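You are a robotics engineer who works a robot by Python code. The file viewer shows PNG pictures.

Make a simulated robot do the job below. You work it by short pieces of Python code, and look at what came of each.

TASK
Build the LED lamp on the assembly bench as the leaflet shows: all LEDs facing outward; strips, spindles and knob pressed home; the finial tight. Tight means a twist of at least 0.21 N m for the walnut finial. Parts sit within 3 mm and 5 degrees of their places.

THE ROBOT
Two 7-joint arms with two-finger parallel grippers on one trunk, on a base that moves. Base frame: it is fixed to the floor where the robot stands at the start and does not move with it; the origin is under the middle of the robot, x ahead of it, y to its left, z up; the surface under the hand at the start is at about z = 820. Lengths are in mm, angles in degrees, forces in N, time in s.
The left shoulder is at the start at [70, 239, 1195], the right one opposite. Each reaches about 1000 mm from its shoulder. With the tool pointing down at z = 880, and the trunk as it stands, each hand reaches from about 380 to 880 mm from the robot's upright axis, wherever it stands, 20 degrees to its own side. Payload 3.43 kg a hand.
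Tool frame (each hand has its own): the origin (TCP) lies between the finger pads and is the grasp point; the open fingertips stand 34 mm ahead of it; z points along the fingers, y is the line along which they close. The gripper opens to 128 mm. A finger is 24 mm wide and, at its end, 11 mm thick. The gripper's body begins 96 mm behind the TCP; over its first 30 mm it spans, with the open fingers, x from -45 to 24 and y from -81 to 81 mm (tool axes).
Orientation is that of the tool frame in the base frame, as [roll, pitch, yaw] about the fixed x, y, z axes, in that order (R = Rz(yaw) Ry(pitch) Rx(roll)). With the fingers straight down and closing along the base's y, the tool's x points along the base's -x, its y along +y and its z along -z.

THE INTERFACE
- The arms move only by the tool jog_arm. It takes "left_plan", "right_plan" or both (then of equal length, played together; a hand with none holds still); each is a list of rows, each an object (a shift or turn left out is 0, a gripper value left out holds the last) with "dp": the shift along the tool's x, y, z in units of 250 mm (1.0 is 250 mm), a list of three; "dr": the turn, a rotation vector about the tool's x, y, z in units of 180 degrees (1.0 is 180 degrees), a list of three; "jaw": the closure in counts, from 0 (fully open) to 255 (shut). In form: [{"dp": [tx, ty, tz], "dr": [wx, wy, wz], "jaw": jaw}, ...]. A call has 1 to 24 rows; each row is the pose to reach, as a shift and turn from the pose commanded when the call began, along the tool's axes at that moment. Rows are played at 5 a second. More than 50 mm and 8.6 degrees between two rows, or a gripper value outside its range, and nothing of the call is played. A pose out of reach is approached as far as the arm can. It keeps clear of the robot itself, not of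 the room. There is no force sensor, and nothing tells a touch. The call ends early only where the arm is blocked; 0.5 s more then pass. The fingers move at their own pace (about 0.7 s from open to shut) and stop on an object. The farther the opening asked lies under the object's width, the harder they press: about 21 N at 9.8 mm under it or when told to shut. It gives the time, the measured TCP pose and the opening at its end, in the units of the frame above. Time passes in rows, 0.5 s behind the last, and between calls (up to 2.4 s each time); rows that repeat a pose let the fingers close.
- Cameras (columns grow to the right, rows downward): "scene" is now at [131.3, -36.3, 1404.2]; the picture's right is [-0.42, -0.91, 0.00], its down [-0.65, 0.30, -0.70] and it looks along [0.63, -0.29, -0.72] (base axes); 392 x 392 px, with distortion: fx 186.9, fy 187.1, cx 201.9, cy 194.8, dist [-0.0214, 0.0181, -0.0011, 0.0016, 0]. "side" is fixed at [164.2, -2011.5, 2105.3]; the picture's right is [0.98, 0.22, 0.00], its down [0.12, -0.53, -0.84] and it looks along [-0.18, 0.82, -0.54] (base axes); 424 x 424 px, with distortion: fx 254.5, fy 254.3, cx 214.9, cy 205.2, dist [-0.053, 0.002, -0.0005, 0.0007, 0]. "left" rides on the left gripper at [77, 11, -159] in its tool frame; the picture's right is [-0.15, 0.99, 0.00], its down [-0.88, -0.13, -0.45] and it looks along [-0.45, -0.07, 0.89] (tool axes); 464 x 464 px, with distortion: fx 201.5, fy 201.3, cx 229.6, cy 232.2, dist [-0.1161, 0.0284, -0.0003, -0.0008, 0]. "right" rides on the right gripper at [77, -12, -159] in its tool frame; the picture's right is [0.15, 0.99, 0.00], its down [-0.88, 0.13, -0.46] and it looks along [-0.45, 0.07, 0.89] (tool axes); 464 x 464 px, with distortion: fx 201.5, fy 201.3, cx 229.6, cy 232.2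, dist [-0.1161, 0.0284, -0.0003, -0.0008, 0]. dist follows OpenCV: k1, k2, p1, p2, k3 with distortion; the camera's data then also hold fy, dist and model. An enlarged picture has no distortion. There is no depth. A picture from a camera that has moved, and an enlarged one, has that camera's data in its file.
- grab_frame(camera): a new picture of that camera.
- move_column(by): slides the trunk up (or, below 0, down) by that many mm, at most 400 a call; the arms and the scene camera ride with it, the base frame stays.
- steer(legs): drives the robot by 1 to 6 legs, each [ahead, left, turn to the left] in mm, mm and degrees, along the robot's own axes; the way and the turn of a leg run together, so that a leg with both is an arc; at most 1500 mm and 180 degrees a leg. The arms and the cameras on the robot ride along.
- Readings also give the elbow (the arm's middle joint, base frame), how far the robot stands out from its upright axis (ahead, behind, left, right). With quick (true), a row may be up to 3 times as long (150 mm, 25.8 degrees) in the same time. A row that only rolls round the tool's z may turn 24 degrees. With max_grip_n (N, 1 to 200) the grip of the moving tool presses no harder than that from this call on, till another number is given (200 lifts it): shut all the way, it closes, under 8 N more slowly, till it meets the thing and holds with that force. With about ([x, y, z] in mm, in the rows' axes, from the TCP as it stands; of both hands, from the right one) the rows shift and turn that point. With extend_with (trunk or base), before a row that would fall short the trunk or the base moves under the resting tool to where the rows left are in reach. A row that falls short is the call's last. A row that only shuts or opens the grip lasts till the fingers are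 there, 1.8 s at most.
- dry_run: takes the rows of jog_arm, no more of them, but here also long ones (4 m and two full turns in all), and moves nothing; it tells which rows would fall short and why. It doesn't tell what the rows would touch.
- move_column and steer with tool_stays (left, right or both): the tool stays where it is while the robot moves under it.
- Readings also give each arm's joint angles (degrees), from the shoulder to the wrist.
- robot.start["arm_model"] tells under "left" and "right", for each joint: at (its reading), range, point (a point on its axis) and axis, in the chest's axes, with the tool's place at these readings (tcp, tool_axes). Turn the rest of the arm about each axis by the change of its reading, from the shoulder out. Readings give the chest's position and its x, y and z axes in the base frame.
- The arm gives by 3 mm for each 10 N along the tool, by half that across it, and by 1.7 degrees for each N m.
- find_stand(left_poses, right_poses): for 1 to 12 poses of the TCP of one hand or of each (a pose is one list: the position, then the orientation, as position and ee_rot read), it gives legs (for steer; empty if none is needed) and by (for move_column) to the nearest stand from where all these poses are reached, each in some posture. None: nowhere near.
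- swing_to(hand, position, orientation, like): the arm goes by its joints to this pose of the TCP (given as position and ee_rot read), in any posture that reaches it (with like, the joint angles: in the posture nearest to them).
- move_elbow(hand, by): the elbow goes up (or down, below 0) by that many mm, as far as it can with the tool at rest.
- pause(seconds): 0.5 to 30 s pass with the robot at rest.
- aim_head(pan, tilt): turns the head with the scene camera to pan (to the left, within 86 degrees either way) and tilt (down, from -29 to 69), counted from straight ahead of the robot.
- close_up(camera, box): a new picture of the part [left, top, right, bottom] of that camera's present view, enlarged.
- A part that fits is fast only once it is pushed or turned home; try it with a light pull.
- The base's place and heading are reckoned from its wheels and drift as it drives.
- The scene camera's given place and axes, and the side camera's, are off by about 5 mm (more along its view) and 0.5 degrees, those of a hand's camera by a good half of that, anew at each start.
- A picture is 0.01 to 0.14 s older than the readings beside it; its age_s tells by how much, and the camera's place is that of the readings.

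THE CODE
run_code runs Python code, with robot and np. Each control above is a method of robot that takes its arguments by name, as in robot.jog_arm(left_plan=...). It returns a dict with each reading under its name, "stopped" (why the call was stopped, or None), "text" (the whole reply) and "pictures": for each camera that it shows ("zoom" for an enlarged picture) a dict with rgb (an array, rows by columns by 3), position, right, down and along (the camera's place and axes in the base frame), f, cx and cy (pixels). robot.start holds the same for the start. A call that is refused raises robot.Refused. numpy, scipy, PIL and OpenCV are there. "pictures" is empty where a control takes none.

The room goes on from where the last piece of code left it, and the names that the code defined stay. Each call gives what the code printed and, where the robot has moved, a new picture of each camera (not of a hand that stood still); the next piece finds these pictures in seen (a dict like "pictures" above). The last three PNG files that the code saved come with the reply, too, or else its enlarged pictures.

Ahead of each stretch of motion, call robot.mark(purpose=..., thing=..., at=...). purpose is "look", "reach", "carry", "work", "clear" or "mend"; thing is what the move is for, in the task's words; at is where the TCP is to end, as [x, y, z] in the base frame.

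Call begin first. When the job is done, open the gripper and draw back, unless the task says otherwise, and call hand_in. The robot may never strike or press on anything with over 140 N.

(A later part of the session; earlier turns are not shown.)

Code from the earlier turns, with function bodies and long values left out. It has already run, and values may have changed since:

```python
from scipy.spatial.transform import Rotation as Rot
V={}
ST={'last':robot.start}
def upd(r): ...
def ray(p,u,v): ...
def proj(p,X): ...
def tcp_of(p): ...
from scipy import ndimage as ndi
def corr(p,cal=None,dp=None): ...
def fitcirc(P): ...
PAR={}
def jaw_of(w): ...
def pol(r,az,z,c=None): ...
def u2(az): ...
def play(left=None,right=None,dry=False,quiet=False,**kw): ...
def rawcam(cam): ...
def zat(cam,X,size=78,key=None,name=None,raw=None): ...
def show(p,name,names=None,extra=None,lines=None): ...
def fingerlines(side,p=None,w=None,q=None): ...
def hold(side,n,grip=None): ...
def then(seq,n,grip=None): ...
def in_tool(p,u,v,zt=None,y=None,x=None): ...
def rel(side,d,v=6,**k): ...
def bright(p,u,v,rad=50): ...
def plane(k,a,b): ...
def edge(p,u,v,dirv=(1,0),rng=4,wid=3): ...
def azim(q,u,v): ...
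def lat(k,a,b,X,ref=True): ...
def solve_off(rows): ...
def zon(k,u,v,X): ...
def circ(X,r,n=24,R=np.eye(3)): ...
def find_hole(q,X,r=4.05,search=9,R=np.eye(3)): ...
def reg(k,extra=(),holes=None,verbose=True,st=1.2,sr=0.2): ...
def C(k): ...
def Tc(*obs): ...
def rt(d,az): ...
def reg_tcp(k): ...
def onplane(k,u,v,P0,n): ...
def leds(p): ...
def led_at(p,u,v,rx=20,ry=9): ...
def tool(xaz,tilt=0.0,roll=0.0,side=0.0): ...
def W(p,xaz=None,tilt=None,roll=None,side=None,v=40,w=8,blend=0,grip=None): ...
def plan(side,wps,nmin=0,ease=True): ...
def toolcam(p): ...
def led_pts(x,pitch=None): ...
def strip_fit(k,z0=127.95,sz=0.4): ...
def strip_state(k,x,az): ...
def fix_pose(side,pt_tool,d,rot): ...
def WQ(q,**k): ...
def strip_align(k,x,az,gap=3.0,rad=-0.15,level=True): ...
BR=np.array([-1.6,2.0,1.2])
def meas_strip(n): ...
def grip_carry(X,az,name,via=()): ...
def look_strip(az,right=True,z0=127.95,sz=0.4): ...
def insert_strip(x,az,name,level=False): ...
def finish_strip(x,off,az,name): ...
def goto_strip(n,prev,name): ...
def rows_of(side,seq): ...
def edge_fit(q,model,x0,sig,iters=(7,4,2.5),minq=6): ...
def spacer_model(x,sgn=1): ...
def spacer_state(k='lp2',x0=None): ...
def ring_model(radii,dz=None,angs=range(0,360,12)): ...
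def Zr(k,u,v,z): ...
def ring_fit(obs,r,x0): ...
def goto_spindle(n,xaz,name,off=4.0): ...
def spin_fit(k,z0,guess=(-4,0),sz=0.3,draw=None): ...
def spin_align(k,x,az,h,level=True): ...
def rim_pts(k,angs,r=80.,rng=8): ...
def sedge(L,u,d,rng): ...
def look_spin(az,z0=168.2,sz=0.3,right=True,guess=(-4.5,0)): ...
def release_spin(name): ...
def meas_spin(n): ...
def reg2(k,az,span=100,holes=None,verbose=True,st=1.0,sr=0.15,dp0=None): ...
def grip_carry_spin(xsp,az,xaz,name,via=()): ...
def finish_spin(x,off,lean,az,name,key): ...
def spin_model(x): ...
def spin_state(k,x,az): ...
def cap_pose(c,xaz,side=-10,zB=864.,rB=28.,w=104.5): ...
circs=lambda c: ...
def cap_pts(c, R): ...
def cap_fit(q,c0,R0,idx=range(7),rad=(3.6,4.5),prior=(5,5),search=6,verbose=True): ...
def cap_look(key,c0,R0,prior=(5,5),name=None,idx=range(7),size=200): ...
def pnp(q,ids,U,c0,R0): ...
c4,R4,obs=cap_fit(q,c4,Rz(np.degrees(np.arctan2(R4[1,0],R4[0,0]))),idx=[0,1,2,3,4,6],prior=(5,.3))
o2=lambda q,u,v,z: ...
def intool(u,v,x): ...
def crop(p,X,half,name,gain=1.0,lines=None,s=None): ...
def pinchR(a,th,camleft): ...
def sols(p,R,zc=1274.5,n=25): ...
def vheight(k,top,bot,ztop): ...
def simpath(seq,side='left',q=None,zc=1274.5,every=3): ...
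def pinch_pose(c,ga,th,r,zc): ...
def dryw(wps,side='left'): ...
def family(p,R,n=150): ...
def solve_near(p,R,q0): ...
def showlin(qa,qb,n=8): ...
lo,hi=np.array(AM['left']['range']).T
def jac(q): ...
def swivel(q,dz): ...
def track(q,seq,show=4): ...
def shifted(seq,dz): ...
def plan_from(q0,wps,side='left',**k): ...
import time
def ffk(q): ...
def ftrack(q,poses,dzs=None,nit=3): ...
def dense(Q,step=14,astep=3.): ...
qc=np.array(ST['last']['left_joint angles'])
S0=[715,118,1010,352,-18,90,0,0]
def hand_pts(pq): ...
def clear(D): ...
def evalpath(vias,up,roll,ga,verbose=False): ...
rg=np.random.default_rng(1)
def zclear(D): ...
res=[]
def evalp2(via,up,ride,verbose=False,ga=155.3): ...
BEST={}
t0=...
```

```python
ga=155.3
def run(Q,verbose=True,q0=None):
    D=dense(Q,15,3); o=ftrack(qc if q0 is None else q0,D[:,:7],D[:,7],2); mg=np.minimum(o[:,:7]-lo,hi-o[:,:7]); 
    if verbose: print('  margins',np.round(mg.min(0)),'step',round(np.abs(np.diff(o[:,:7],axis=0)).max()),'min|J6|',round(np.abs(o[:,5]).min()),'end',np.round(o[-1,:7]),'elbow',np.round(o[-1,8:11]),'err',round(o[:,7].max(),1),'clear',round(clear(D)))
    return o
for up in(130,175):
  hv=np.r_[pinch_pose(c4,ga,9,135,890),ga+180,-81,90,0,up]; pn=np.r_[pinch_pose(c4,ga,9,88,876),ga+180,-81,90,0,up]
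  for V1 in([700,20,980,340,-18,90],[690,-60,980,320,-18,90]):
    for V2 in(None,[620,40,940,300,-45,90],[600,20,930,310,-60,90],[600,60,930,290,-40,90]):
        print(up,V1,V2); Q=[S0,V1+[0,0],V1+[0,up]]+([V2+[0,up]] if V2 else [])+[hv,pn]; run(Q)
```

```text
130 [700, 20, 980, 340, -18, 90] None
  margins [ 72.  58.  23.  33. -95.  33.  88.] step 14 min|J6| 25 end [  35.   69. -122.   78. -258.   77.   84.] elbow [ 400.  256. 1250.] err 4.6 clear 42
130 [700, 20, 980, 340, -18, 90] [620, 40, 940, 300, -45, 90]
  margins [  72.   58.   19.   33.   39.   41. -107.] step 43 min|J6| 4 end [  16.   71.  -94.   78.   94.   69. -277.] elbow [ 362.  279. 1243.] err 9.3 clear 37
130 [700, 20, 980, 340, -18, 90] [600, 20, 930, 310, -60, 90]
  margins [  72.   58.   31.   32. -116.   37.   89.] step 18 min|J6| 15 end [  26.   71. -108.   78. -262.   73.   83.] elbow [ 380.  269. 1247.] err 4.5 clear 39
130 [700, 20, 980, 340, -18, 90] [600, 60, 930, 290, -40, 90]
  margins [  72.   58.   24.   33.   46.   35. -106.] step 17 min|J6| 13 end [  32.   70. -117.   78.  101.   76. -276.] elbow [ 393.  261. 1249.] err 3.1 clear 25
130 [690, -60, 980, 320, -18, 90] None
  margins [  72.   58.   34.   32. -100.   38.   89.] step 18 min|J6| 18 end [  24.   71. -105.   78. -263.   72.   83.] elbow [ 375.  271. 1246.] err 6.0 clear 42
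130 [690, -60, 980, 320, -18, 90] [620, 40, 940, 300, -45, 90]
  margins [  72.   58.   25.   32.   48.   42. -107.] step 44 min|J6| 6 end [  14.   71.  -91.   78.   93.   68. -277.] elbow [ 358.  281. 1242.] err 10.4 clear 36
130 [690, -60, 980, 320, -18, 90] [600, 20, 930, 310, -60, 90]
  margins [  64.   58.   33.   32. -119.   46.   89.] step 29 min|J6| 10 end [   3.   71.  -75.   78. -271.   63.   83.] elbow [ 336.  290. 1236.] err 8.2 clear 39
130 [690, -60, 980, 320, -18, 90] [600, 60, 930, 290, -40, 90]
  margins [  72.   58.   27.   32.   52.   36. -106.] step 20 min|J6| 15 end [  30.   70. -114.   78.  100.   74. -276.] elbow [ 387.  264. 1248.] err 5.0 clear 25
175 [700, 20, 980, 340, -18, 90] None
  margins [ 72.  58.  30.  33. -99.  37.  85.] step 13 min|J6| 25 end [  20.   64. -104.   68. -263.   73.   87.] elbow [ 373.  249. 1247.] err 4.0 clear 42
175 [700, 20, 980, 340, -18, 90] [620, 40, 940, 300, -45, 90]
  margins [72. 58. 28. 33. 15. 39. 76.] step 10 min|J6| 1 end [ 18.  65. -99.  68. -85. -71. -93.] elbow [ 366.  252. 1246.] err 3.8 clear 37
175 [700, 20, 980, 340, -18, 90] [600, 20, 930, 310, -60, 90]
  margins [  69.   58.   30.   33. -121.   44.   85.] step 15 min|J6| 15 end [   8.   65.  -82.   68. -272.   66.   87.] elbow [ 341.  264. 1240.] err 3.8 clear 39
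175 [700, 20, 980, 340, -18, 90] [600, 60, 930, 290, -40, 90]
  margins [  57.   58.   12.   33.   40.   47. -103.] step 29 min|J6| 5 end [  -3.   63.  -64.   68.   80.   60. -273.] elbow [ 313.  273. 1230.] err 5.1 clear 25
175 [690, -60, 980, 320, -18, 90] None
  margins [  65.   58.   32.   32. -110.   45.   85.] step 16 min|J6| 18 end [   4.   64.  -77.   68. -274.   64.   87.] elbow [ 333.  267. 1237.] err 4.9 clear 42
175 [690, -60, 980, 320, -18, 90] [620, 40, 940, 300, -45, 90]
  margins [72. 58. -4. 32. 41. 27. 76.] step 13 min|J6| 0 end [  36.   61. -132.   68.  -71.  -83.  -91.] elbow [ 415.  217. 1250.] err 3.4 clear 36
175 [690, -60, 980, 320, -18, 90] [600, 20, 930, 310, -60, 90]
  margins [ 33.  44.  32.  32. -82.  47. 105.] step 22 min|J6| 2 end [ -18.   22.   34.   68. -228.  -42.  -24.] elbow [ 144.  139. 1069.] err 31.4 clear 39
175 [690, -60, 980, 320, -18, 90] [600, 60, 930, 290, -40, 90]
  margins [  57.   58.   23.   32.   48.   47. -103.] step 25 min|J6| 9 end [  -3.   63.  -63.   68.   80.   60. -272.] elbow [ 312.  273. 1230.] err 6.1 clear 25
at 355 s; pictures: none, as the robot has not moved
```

```python
ga=159.5
for up in(130,175):
  S1=list(S0); S1[7]=up; print('UP',up); o=run([S0,S1]); 
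  hv=np.r_[pinch_pose(c4,ga,9,135,890),ga+180,-81,-90,0,up]; pn=np.r_[pinch_pose(c4,ga,9,88,876),ga+180,-81,-90,0,up]
  for V1 in(None,[700,20,990,320,-25,60]):
    for V2 in([620,30,950,290,-50,0],[620,0,950,280,-65,-45],[600,60,950,300,-60,-30]):
        print(up,V1,V2); Q=[S0,S1]+([V1+[0,up]] if V1 else [])+[V2+[0,up],hv,pn]; o=run(Q)
  for q0 in([20,66,-104,72,97,73,-97],):
    q0=ftrack(np.array(q0,float),[pn[:7]]*6,[up]*6)[-1,:7]
    for laz in(118.5,58.5):
        mid=[[620,0,1060,laz*.4+200+ga*.3,-90,-90,0,up],[560,-280,1085,laz+185,-90,-90,0,up]]
        print('  lamp',laz); run([pn,np.r_[pn[:2],960,ga+180,-90,-90,0,up]]+mid+[np.r_[pol(88,laz,1085),laz+180,-90,-90,0,up],np.r_[pol(88,laz,1016),laz+180,-90,-90,0,up]],q0=q0)
```

```text
UP 130
  margins [ 73.  57.  32.  40.  56.  48. 116.] step 2 min|J6| 49 end [  88.   85. -115.   99. -108.   49.  -51.] elbow [ 392.  296. 1388.] err 0.6 clear 115
130 None [620, 30, 950, 290, -50, 0]
  margins [73. 56. 23. 38. 48. 33. 29.] step 13 min|J6| 9 end [  35.   69. -120.   82.  107.   78. -100.] elbow [ 399.  256. 1249.] err 1.6 clear 28
130 None [620, 0, 950, 280, -65, -45]
  margins [73. 56. 22. 38. 44. 33. 43.] step 25 min|J6| 4 end [  33.   70. -118.   82.  106.   77. -100.] elbow [ 396.  258. 1248.] err 3.7 clear 28
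130 None [600, 60, 950, 300, -60, -30]
  margins [ 21.  21. -49.  36.  12.  48.  88.] step 8 min|J6| 0 end [ 149.  126. -193.   82. -117.  -37.   84.] elbow [ 205.  293. 1167.] err 1.5 clear 28
130 [700, 20, 990, 320, -25, 60] [620, 30, 950, 290, -50, 0]
  margins [73. 57. 28. 40. 55. 36. 30.] step 10 min|J6| 12 end [  27.   71. -109.   82.  104.   74. -101.] elbow [ 382.  267. 1246.] err 1.3 clear 29
130 [700, 20, 990, 320, -25, 60] [620, 0, 950, 280, -65, -45]
  margins [73. 57. 29. 40. 55. 39. 61.] step 9 min|J6| 11 end [  18.   71.  -96.   82.  101.   70. -102.] elbow [ 365.  277. 1243.] err 1.1 clear 28
130 [700, 20, 990, 320, -25, 60] [600, 60, 950, 300, -60, -30]
  margins [73. 57. 18. 38. 55. 31. 26.] step 31 min|J6| 3 end [  38.   69. -125.   82.  109.   79. -100.] elbow [ 405.  251. 1250.] err 5.3 clear 28
  lamp 118.5
  margins [88. 58. 45. 16. 38. 36. -6.] step 4 min|J6| 42 end [  34.   35.  -95.  116.  115.   52. -168.] elbow [ 435.   53. 1100.] err 0.8 clear 34
  lamp 58.5
  margins [88. 56. 45. 53. 62. 36. 68.] step 4 min|J6| 51 end [ 58.  33. -99.  72.   5.  57. -39.] elbow [ 531.   -7. 1204.] err 0.8 clear 11
UP 175
  margins [ 73.  57.  29.  40.  55.  48. 116.] step 2 min|J6| 42 end [  83.   82. -118.   96. -109.   42.  -48.] elbow [ 410.  284. 1424.] err 0.6 clear 115
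175 None [620, 30, 950, 290, -50, 0]
  margins [51. 57. 17. 40. 41. 48. 37.] step 25 min|J6| 2 end [ -9.  62. -54.  72.  83.  57. -98.] elbow [ 294.  276. 1223.] err 6.7 clear 28
175 None [620, 0, 950, 280, -65, -45]
  margins [73. 57. 26. 40. 14. 35. 89.] step 3 min|J6| 0 end [  24.   64. -108.   72.  -76.  -75.   83.] elbow [ 381.  244. 1249.] err 0.6 clear 28
175 None [600, 60, 950, 300, -60, -30]
  margins [  73.   57.   29.   40. -146.   37.  -90.] step 17 min|J6| 7 end [  20.   65. -102.   72. -258.   73.  262.] elbow [ 372.  249. 1247.] err 2.1 clear 28
175 [700, 20, 990, 320, -25, 60] [620, 30, 950, 290, -50, 0]
  margins [58. 57. 27. 40. 52. 48. 34.] step 11 min|J6| 8 end [ -3.  63. -65.  72.  88.  61. -99.] elbow [ 314.  273. 1231.] err 1.7 clear 29
175 [700, 20, 990, 320, -25, 60] [620, 0, 950, 280, -65, -45]
  margins [52. 57. 28. 40. 52. 48. 62.] step 10 min|J6| 7 end [ -8.  62. -57.  72.  84.  58. -99.] elbow [ 298.  276. 1225.] err 1.5 clear 28
175 [700, 20, 990, 320, -25, 60] [600, 60, 950, 300, -60, -30]
  margins [73. 57.  3. 40. 44. 27. 87.] step 5 min|J6| 0 end [  36.   61. -130.   72.  -67.  -83.   85.] elbow [ 414.  218. 1251.] err 1.0 clear 28
  lamp 118.5
  margins [86. 57. 44. 23. 45. 34.  1.] step 4 min|J6| 45 end [  33.   34.  -96.  109.  108.   52. -160.] elbow [ 424.   46. 1133.] err 0.7 clear 34
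  lamp 58.5
  margins [86. 52. 38. 61. 62. 34. 70.] step 3 min|J6| 55 end [  58.   29. -107.   63.   12.   62.  -47.] elbow [ 527.  -37. 1238.] err 0.7 clear 11
at 355 s; pictures: none, as the robot has not moved
```

```python
up=130; S1=list(S0); S1[7]=up; q1=run([S0,S1])[-1,:7]
hv=np.r_[pinch_pose(c4,ga,9,135,890),ga+180,-81,-90,0,up]; pn=np.r_[pinch_pose(c4,ga,9,88,876),ga+180,-81,-90,0,up]
for V1 in([690,20,990,310,-25,55],[680,0,990,290,-30,50],[700,0,990,280,-25,45]):
  for V2 in([620,20,950,275,-55,-15],[620,20,950,265,-60,-20],[600,40,950,280,-65,-35],[620,20,950,285,-70,-45]):
    print(V1,V2); o=run([S1,V1+[0,up],V2+[0,up],hv,pn],q0=q1)
```

```text
margins [ 73.  57.  32.  40.  56.  48. 116.] step 2 min|J6| 49 end [  88.   85. -115.   99. -108.   49.  -51.] elbow [ 392.  296. 1388.] err 0.6 clear 115
[690, 20, 990, 310, -25, 55] [620, 20, 950, 275, -55, -15]
  margins [83. 61. 30. 41. 56. 36. 50.] step 6 min|J6| 21 end [  26.   71. -107.   82.  103.   74. -101.] elbow [ 380.  268. 1246.] err 0.7 clear 27
[690, 20, 990, 310, -25, 55] [620, 20, 950, 265, -60, -20]
  margins [83. 62. 30. 41. 56. 37. 54.] step 6 min|J6| 22 end [  24.   71. -106.   82.  103.   73. -102.] elbow [ 378.  270. 1245.] err 0.7 clear -12
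[690, 20, 990, 310, -25, 55] [600, 40, 950, 280, -65, -35]
  margins [83. 59. 30. 41. 56. 35. 50.] step 7 min|J6| 16 end [  29.   70. -112.   82.  105.   75. -101.] elbow [ 386.  265. 1247.] err 0.9 clear 24
[690, 20, 990, 310, -25, 55] [620, 20, 950, 285, -70, -45]
  margins [83. 60. 30. 41. 56. 37. 50.] step 9 min|J6| 13 end [  23.   71. -103.   82.  102.   73. -102.] elbow [ 375.  271. 1245.] err 1.0 clear 28
[680, 0, 990, 290, -30, 50] [620, 20, 950, 275, -55, -15]
  margins [83. 61. 31. 42. 56. 36. 50.] step 4 min|J6| 28 end [  26.   71. -108.   82.  104.   74. -101.] elbow [ 381.  268. 1246.] err 0.5 clear 27
[680, 0, 990, 290, -30, 50] [620, 20, 950, 265, -60, -20]
  margins [83. 61. 31. 42. 56. 37. 52.] step 4 min|J6| 30 end [  25.   71. -106.   82.  103.   73. -101.] elbow [ 378.  269. 1246.] err 0.5 clear -3
[680, 0, 990, 290, -30, 50] [600, 40, 950, 280, -65, -35]
  margins [83. 61. 31. 42. 56. 35. 52.] step 4 min|J6| 26 end [  28.   70. -110.   82.  104.   75. -101.] elbow [ 384.  266. 1247.] err 0.5 clear 25
[680, 0, 990, 290, -30, 50] [620, 20, 950, 285, -70, -45]
  margins [83. 61. 31. 42. 56. 37. 53.] step 4 min|J6| 24 end [  25.   71. -106.   82.  103.   73. -101.] elbow [ 378.  269. 1246.] err 0.5 clear 28
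[700, 0, 990, 280, -25, 45] [620, 20, 950, 275, -55, -15]
  margins [83. 62. 32. 44. 57. 37. 50.] step 4 min|J6| 35 end [  25.   71. -106.   82.  103.   73. -101.] elbow [ 378.  270. 1245.] err 0.5 clear 27
[700, 0, 990, 280, -25, 45] [620, 20, 950, 265, -60, -20]
  margins [83. 62. 32. 44. 57. 37. 56.] step 4 min|J6| 39 end [  23.   71. -104.   82.  102.   73. -102.] elbow [ 375.  271. 1245.] err 0.5 clear -3
[700, 0, 990, 280, -25, 45] [600, 40, 950, 280, -65, -35]
  margins [83. 62. 32. 44. 57. 36. 57.] step 4 min|J6| 33 end [  26.   71. -108.   82.  104.   74. -101.] elbow [ 381.  268. 1246.] err 0.5 clear 25
[700, 0, 990, 280, -25, 45] [620, 20, 950, 285, -70, -45]
  margins [83. 62. 32. 44. 57. 37. 60.] step 4 min|J6| 32 end [  23.   71. -103.   82.  102.   72. -102.] elbow [ 375.  271. 1245.] err 0.5 clear 28
at 355 s; pictures: none, as the robot has not moved
```

```python
robot.mark(purpose="reach", thing="cap", at=pinch_pose(c4,ga,9,88,876).tolist())
r=upd(robot.move_column(by=130,tool_stays='both')); print(r['stopped'],r['time'],r['left_joint angles'],r['left_position'],r['left_ee_rot'],r['right_position'],r['right_ee_rot'],r['right_joint angles'],r['chest position'])
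PAR['left']=np.array([715,118,1010,352,-18,90,0.]); GA=ga
wA=[W([690,10,990],290,-28,50,v=30,w=8.2,blend=1.5),W([615,30,950],285,-65,-35,v=30,w=8.2,blend=1.5,grip=52),W(pinch_pose(c4,GA,9,135,890)-BR,GA+180,-81,-90,v=18,w=7)]
seq=plan('left',wA); print(len(seq),zclear(np.array([s[0] for s in seq])),clear(np.array([s[0] for s in seq])))
d=play(left=seq,dry=True)
laz=58.5
onw=[W(pinch_pose(c4,GA,9,88,876)),W(pinch_pose(c4,GA,9,88,960),None,-90),W([620,-60,1060],300),W([570,-300,1085],255),W(pol(88,laz,1085),laz+180),W(pol(88,laz,1010)),W(pol(150,laz,1010))]
d=dryw(wA+onw)
```

```text
None 357.9 [86.4, 86.1, -112.9, 99.7, -107.4, 49.2, -51.2] [714.8, 118.1, 1009.6] [-162.3, -0.1, -97.8] [384.0, -697.5, 963.1] [-179.0, -80.1, 59.0] [38.9, 53.1, -73.1, 76.0, -17.2, 59.3, -120.2] [-5.0, -251.8, 1402.2]
34 -3.9641190251560374 29.192044199097268
34 rows; every row is in reach
every row is in reach
at 358 s; pictures: scene, side
```

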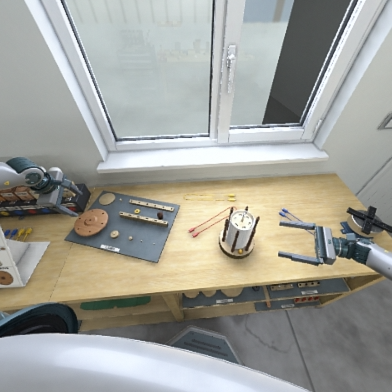

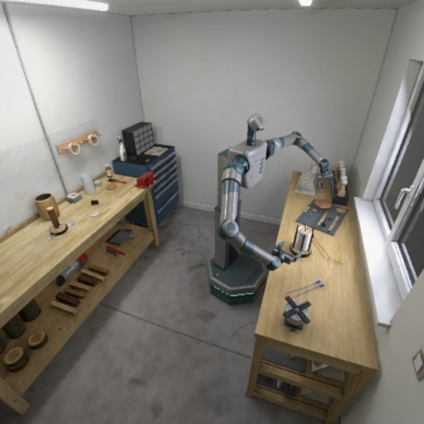

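```python
hvp=pinch_pose(c4,GA,9,135,890)-BR
wA=[W([690,10,990],290,-28,50,v=30,w=8.4,blend=1.5),W([615,30,960],285,-65,-35,v=30,w=8.4,blend=1.5,grip=52),W(hvp+[-3,-8,28],GA+174,-80,-85,v=18,w=8,blend=1.5),W(hvp,GA+180,-81,-90,v=12,w=4)]
seq=plan('left',wA); A_=np.array([s[0] for s in seq]); print(len(seq),zclear(A_),clear(A_))
d=play(left=seq,dry=True); assert 'every row is in reach' in d['text']
r=play(left=seq)
print(r['left_elbow'],r['chest position'])
zat('left',c4+[0,0,-8]+20*u2(GA),170,'lp1','a.png'); zat('scene',c4+90*u2(GA),90,'sp1_','b.png'); zat('right',c4+150*u2(GA)+[0,0,20],70,'rp1','c.png')
```

```text
34 4.800884873241785 25.3710505496864
34 rows; every row is in reach
Traceback (most recent call last):
  File "code139", line 5, in <module>
    r=play(left=seq)
  File "code22", line 16, in play
    r=upd(robot.jog_arm(**{k+'_plan':rows_of(k,v[a:b]) for k,v in S.items()},**kw))
          ~~~~~~~~~~~~~^^^^^^^^^^^^^^^^^^^^^^^^^^^^^^^^^^^^^^^^^^^^^^^^^^^^^^^^^^^
Refused: row 6 steps farther than a row can; nothing moved
at 362 s; pictures: scene, left, side
```

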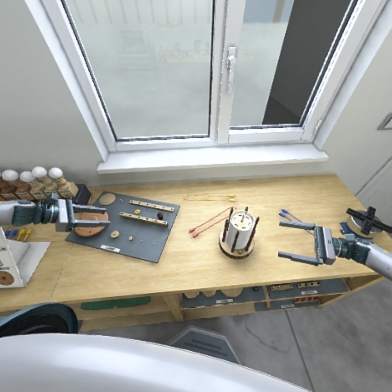

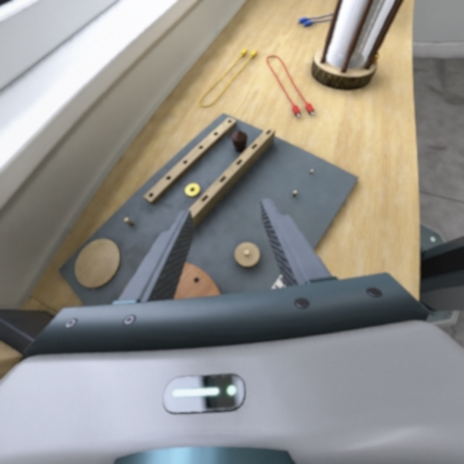

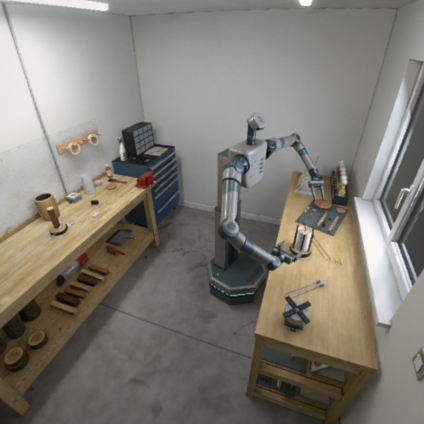

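```python
print(PAR['left'],ST['last']['left_joint angles'])
def maxstep(side,seq):
    Q=[PAR[side]]+[s[0] for s in seq]
    return max(np.linalg.norm(a[:3]-b[:3]) for a,b in zip(Q[:-1],Q[1:])),max(np.degrees(Rot.from_matrix(tool(*a[3:]).T@tool(*b[3:])).magnitude()) for a,b in zip(Q[:-1],Q[1:]))
wA=[W([615,30,960],285,-65,-35,v=30,w=7.5,blend=1.5,grip=52),W(hvp+[-3,-8,28],GA+174,-80,-85,v=18,w=7,blend=1.5),W(hvp,GA+180,-81,-90,v=12,w=4)]
seq=plan('left',wA); A_=np.array([s[0] for s in seq]); print(len(seq),zclear(A_),clear(A_),maxstep('left',seq)); assert maxstep('left',seq)[1]<8.55
d=play(left=seq,dry=True); assert 'every row is in reach' in d['text']
r=play(left=seq)
print(r['left_elbow'],r['chest position'])
zat('left',c4+[0,0,-8]+20*u2(GA),170,'lp1','a.png'); zat('scene',c4+90*u2(GA),90,'sp1_','b.png'); zat('right',c4+150*u2(GA)+[0,0,20],70,'rp1','c.png')
```

```text
[644.08  22.25 971.63 286.94 -50.66  -2.05   0.  ] [59.9, 86.1, -106.1, 92.7, -6.4, 28.8, -114.0]
20 4.760010397354677 25.644616361914473 (np.float64(11.982837916806986), np.float64(7.890804728947368))
20 rows; every row is in reach
left t 366.2 cmd [592.16 153.11 888.8  339.5  -81.   -90.     0.  ] cam-cmd [-0.47  0.24  2.87] [-0.17  0.11 -0.21] read-cmd [-0.76  0.39  0.6 ] [-0.22 -0.02 -0.1 ] grip 52.2 q [27.2, 73.7, -115.2, 87.4, 103.5, 80.9, -102.3]
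[374.8, 275.3, 1264.3] [-6.6, -250.9, 1400.7]
at 366 s; pictures: scene, left, side, a.png, b.png, c.png
```

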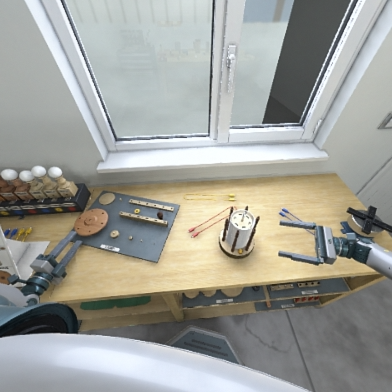

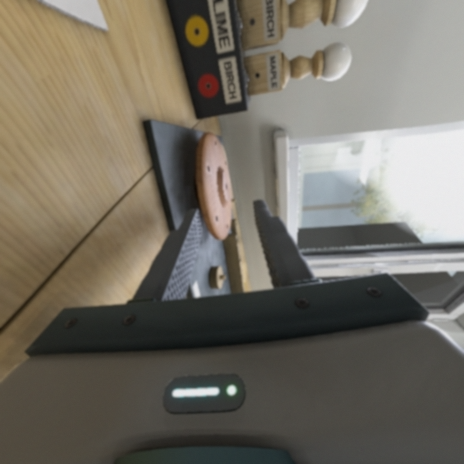

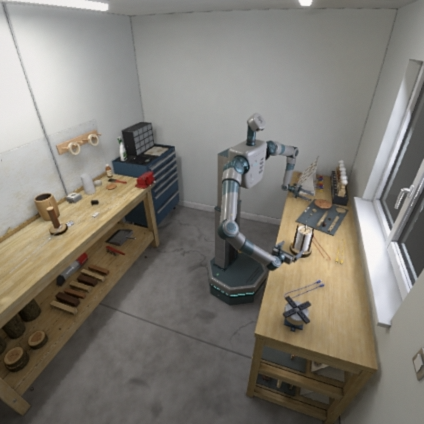

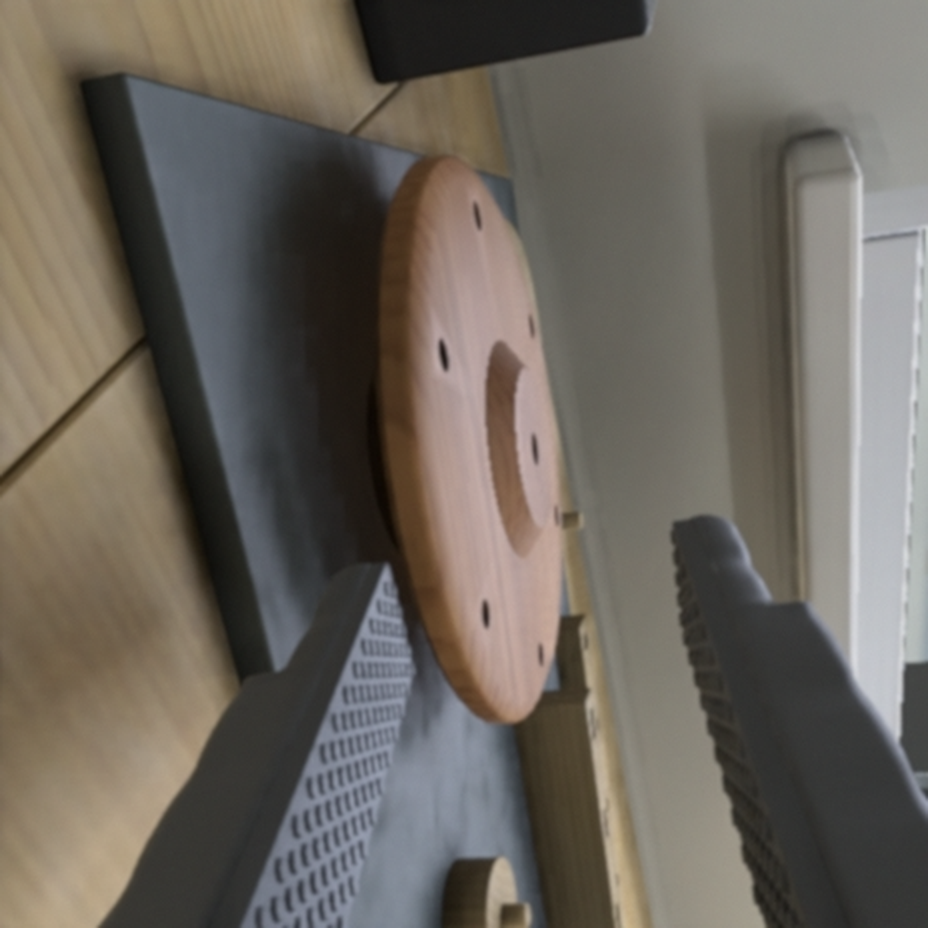

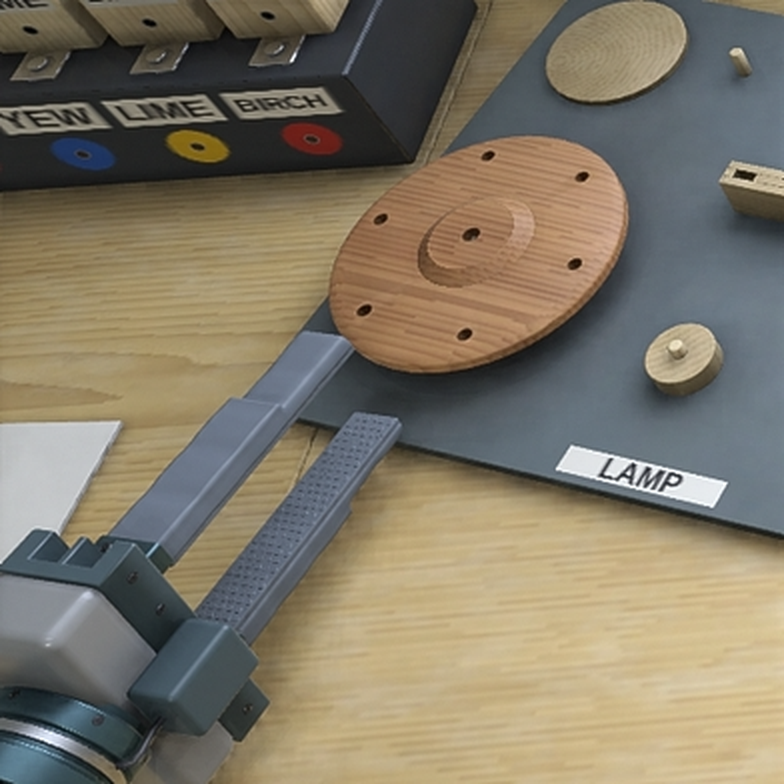

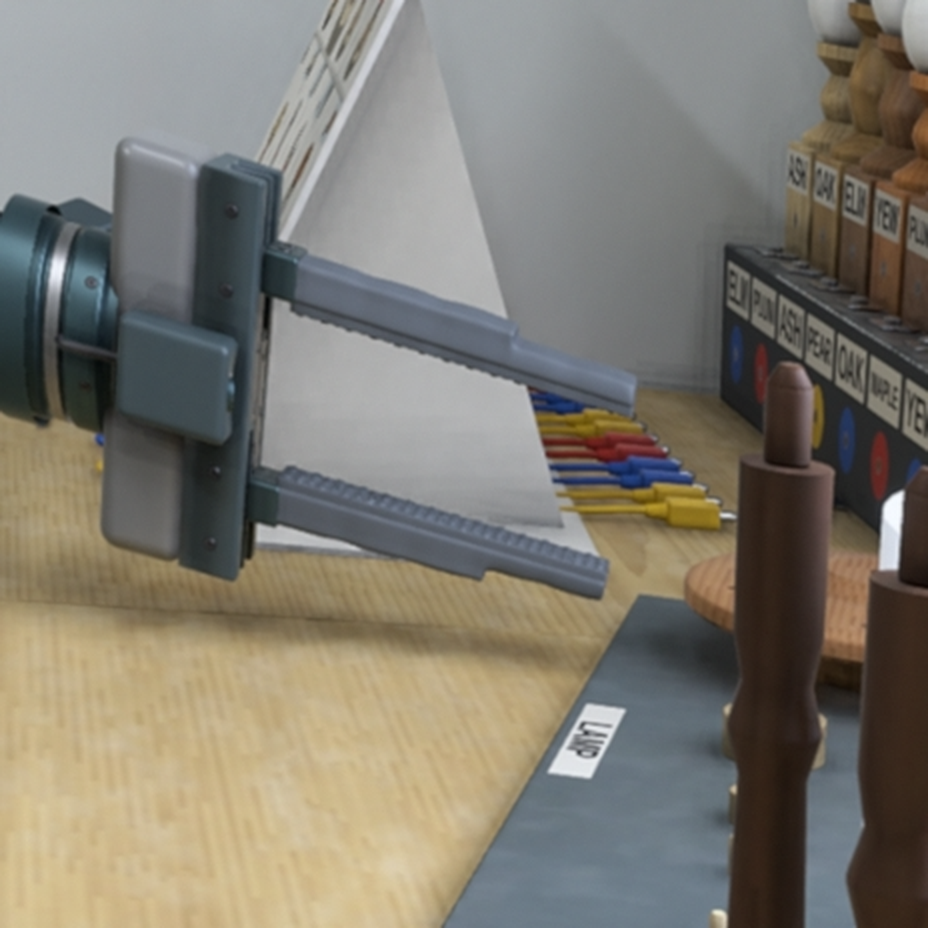

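```python
p=V['lp1']; q=corr(p,dp=np.zeros(6))
U=np.array([(486,613),(541,655),(556,516),(532,326),(477,214),(444,355),(535,449)])/2-.25
c5,R5=pnp(q,range(7),U,c4,R4); print(c5,np.degrees(R5[:2,2]),np.degrees(np.arctan2(R5[1,0],R5[0,0]))%360)
t,R=tcp_of(p); print('tcp',t,'pitch',np.degrees(np.arcsin(-R[2,2])),'rail corner',t+R@[0,-65.5,-96.5])
def rim_z(q,u,v,c,r):
    o,d=ray(q,u/2-.25,v/2-.25); a=d[:2]@d[:2]; b=2*d[:2]@(o[:2]-c[:2]); cc_=(o[:2]-c[:2])@(o[:2]-c[:2])-r*r; s=(-b-np.sqrt(b*b-4*a*cc_))/(2*a); return (o+s*d)[2]
p2=zat('left',c5+76*u2(GA-20)+[0,0,-10],60,'lp1z','b.png'); q2=corr(p2,dp=np.zeros(6))
show(p2,'a.png',['capc'],lines=[circ(np.r_[c5[:2],c5[2]+dz],r_,96) for r_,dz in[(77,-3),(77,-10),(32,-31.5)]])
print('rim bottom',[rim_z(q,u,v,c5,76.5) for u,v in[(379,300),(381,420),(394,530)]])
for top,bot in[((125,75),(80,82))]:
    X=o2(q,*top,c5[2]-31.5); print('mat corner',X)
    o,d=ray(q,top[0]/2-.25,top[1]/2-.25); Xs=np.array([662.83,231.09])+(c5-c4)[:2]; s=np.linalg.norm(Xs-o[:2])/np.linalg.norm(d[:2]); print('top z',(o+s*d))
    o,d=ray(q,bot[0]/2-.25,bot[1]/2-.25); s=np.linalg.norm(Xs-o[:2])/np.linalg.norm(d[:2]); print('bot z',(o+s*d))
```

```text
res [-0.02  0.41 -0.01 -0.09  0.19 -0.23 -0.29  0.02  0.25  0.36 -0.07 -0.4  -0.05 -0.09] x [-0.33  2.95  0.36 -0.05  0.01  0.04]
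[716.69 110.78 862.83] [-0.01  0.11] 183.3338735780385
tcp [591.7  153.35 891.67] pitch 9.044383073945058 rail corner [492.86 190.53 842.15]
rim bottom [np.float64(853.4078046126028), np.float64(852.8299701767883), np.float64(852.1055549090563)]
mat corner [659.59 232.03 831.33]
top z [661.89 231.46 830.09]
bot z [661.95 231.72 821.75]
at 366 s; pictures: b.png, a.png
```

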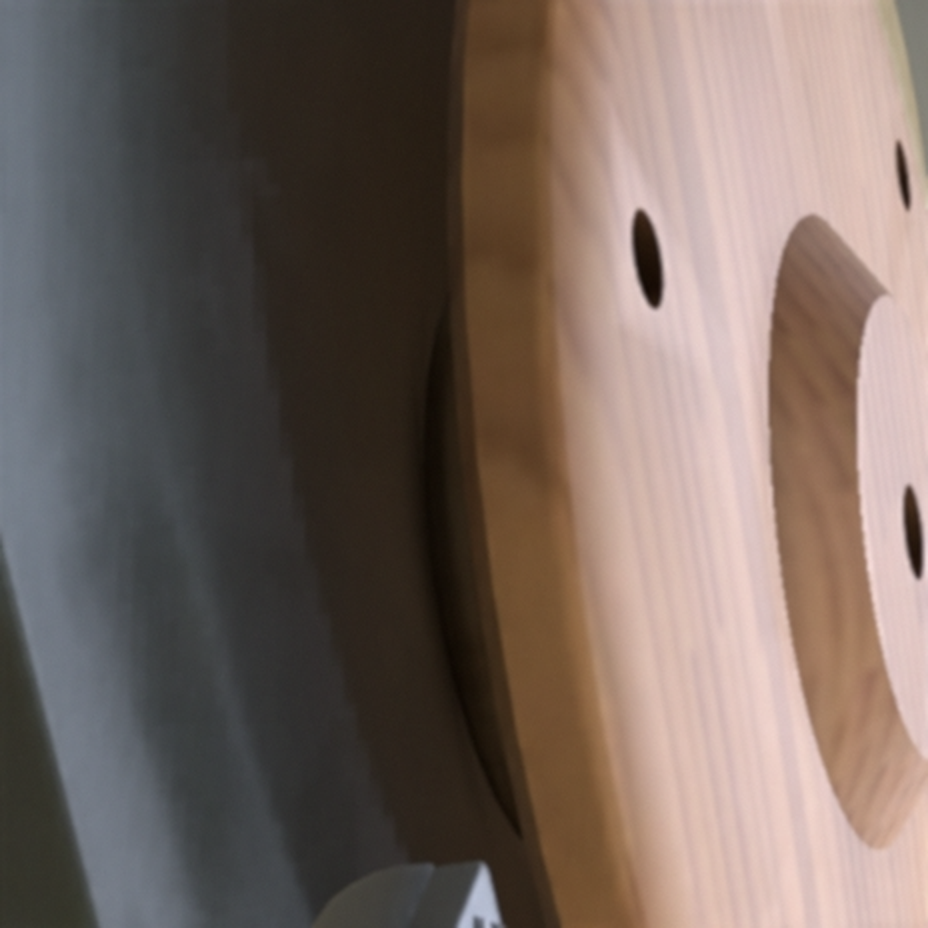

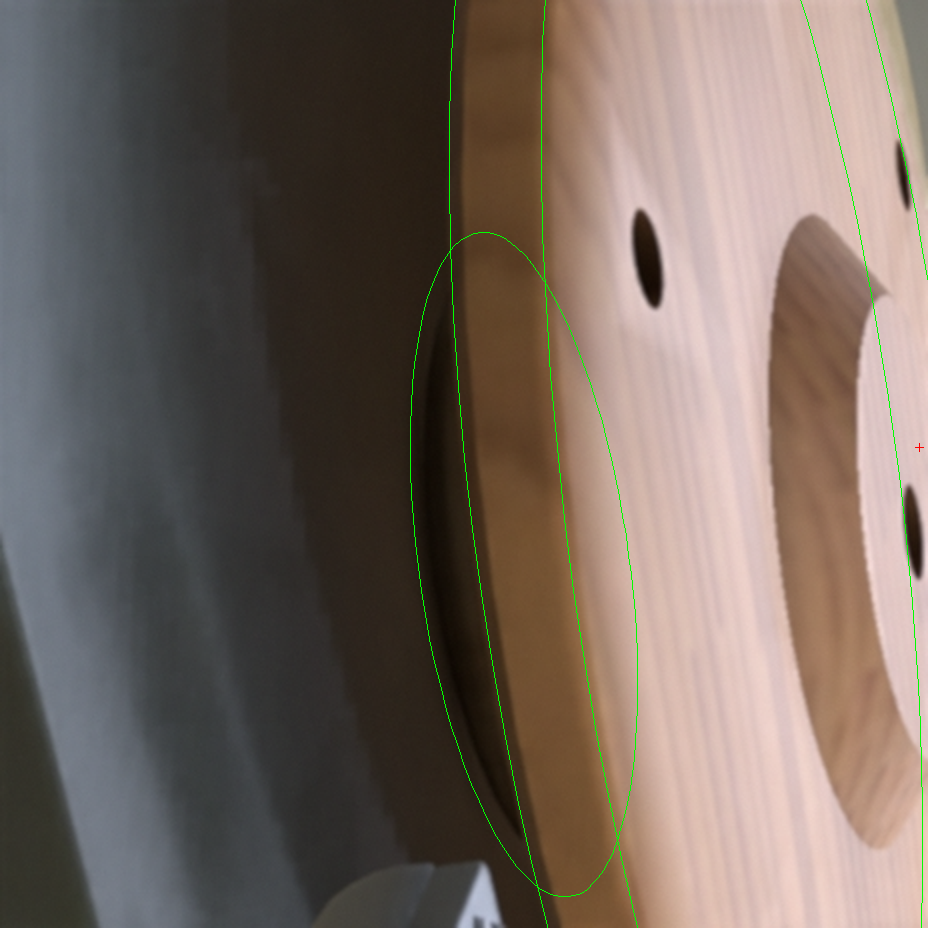

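```python
tg=np.r_[c5[:2],876.5]+86.3*u2(GA); dlt=tg-t; print(dlt); p0=PAR['left'][:3].copy()
seq=plan('left',[W(p0+[0.22*dlt[0],0.22*dlt[1]+1.5,-12.5],v=8,blend=.8,grip=48),W(p0+[0.5*dlt[0],0.5*dlt[1]+1,dlt[2]],v=10,blend=.8),W(p0+dlt,v=10)])
r=play(left=seq)
def holes_px(p,c,R,idx=range(7),win=7):
    q=corr(p,dp=np.zeros(6)); g=ndi.gaussian_filter(p['rgb'].astype(float).mean(2),0.7); out=[]
    for i in idx:
        u=proj(q,cap_pts(c,R)[i])[0]
        for w in(win,win-2):
            x0,y0=int(round(u[0])),int(round(u[1])); P=g[y0-w-4:y0+w+5,x0-w:x0+w+1]; 
            if P.size==0: break
            th=0.5*(P.min()+np.median(P)); Wt=np.clip(th-P,0,None); yy,xx=np.mgrid[y0-w-4:y0+w+5,x0-w:x0+w+1]; u=np.array([(Wt*xx).sum(),(Wt*yy).sum()])/Wt.sum()
        out.append(u)
    return np.array(out)
p=zat('left',c4+[0,0,-8]+20*u2(GA),200,'lp2_','a.png'); print(np.round(proj(corr(p,dp=np.zeros(6)),cap_pts(c5,R5))*2))
t,R=tcp_of(p); print('tcp',t,'pitch',np.degrees(np.arcsin(-R[2,2])),'rail corner',t+R@[0,-65.5,-96.5])
zat('right',c4+130*u2(GA)+[0,0,-10],50,'rp2_','c.png')
```

```text
[ 44.16 -12.35 -15.17]
left t 368.2 cmd [636.32 140.76 873.63 339.5  -81.   -90.     0.  ] cam-cmd [ 0.42 -0.67  1.95] [-0.1   0.18 -0.21] read-cmd [0.18 1.14 1.37] [-0.02  0.22 -0.2 ] grip 47.8 q [30.3, 70.3, -114.5, 81.4, 105.0, 76.2, -100.0]
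[[486. 615.]
 [534. 635.]
 [546. 492.]
 [524. 312.]
 [476. 208.]
 [446. 356.]
 [531. 439.]]
tcp [636.75 140.09 875.58] pitch 9.129867472081227 rail corner [537.86 177.33 826.22]
at 368 s; pictures: scene, left, side, a.png, c.png
```

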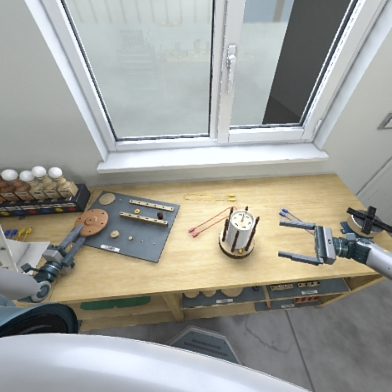

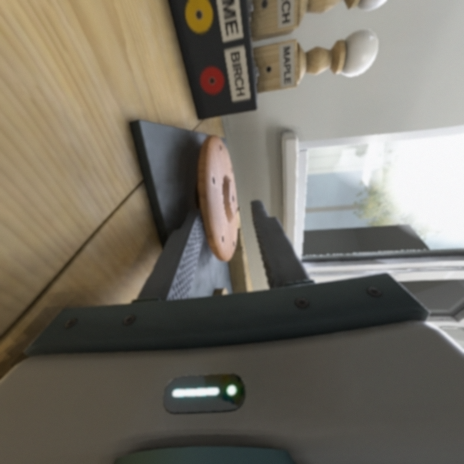

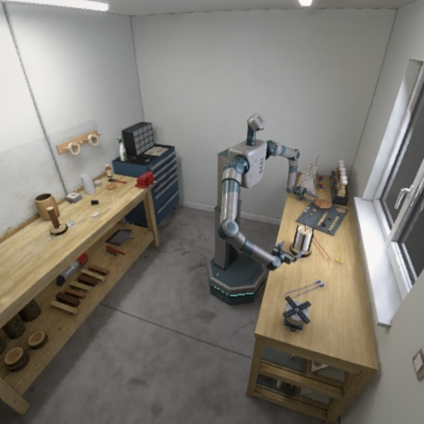

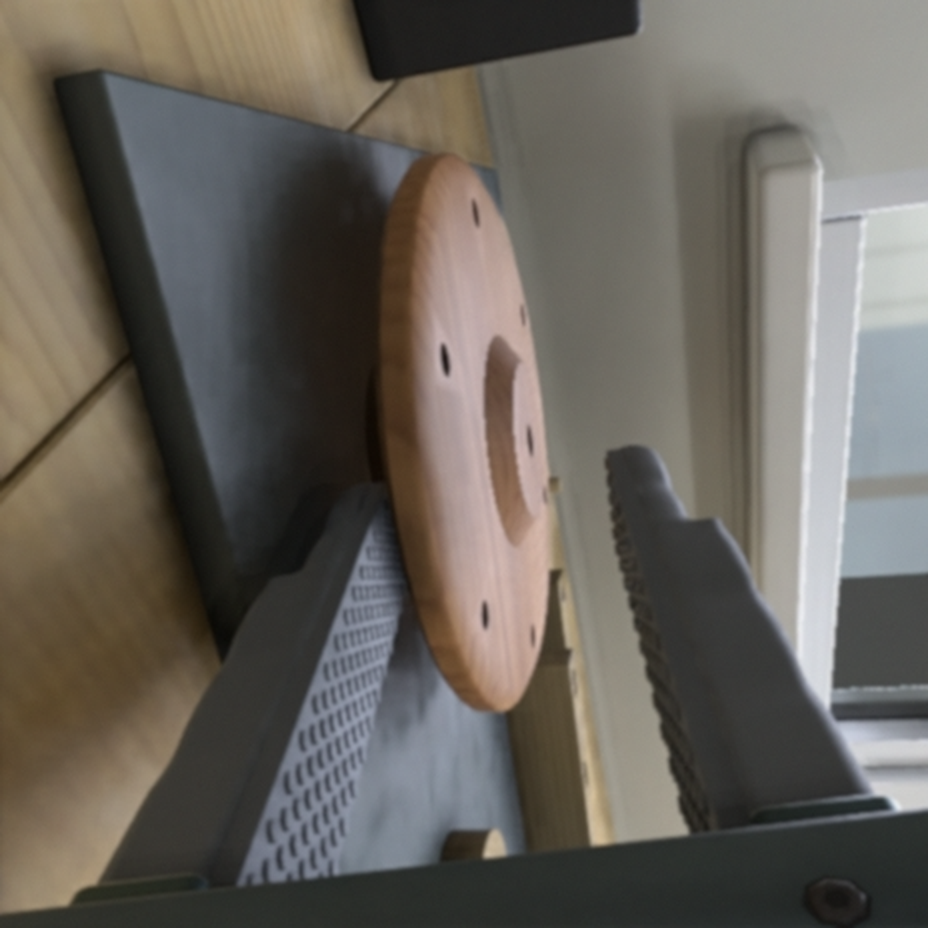

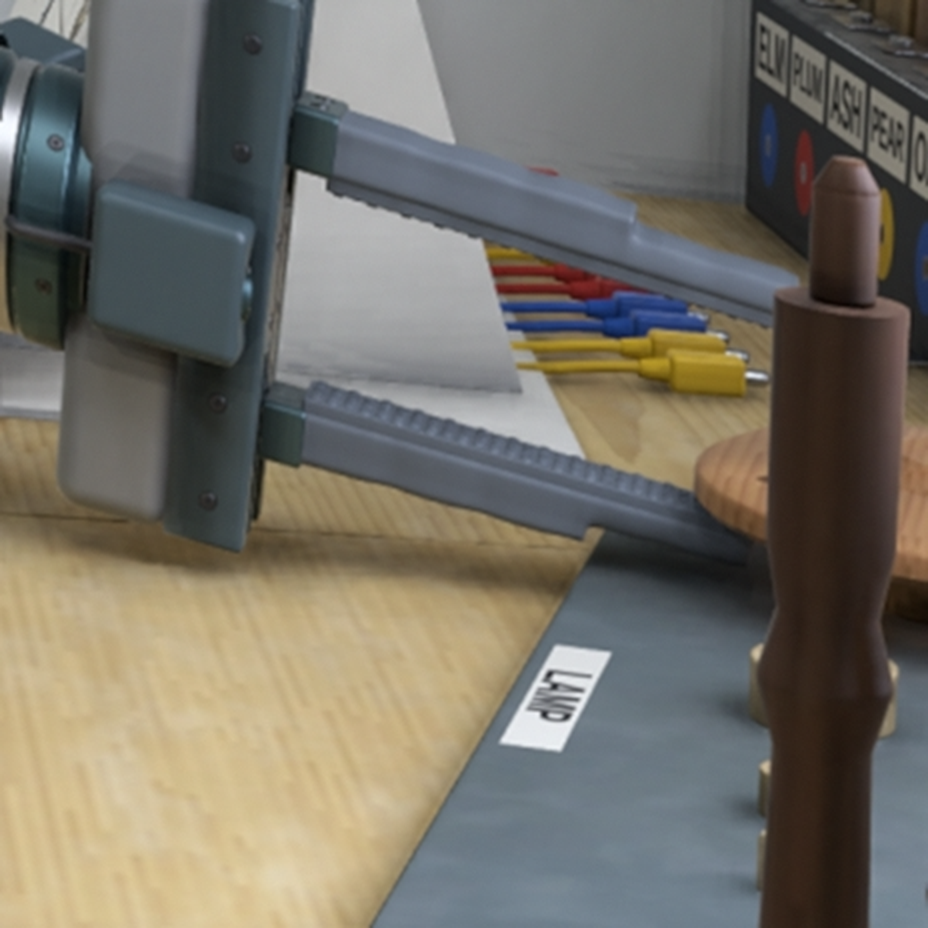

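```python
robot.mark(purpose="reach", thing="cap", at=t.tolist())
seq=[(PAR['left'].copy(),jaw_of(w)) for w in(42,35,28,22,17,13,9)]
r=play(left=seq)
p=zat('left',c4+[0,0,-8]+20*u2(GA),200,'lp3_','a.png')
t,R=tcp_of(p); print('tcp',t,'pitch',np.degrees(np.arcsin(-R[2,2])),'rail corner',t+R@[0,-65.5,-96.5])
zat('right',c4+130*u2(GA)+[0,0,-10],50,'rp3_','c.png'); zat('scene',c4+20*u2(GA),50,'sp3_','b.png')
```

```text
left t 370.6 cmd [636.32 140.76 873.63 339.5  -81.   -90.     0.  ] cam-cmd [ 0.2  -0.71  1.8 ] [-0.21  0.26 -0.2 ] read-cmd [-0.12  1.14  1.17] [-0.12  0.26 -0.2 ] grip 11.1 q [30.2, 70.4, -114.3, 81.5, 105.0, 76.2, -99.9]
tcp [636.52 140.05 875.44] pitch 9.170321612674693 rail corner [537.55 177.18 826.15]
at 371 s; pictures: scene, left, side, a.png, c.png, b.png
```

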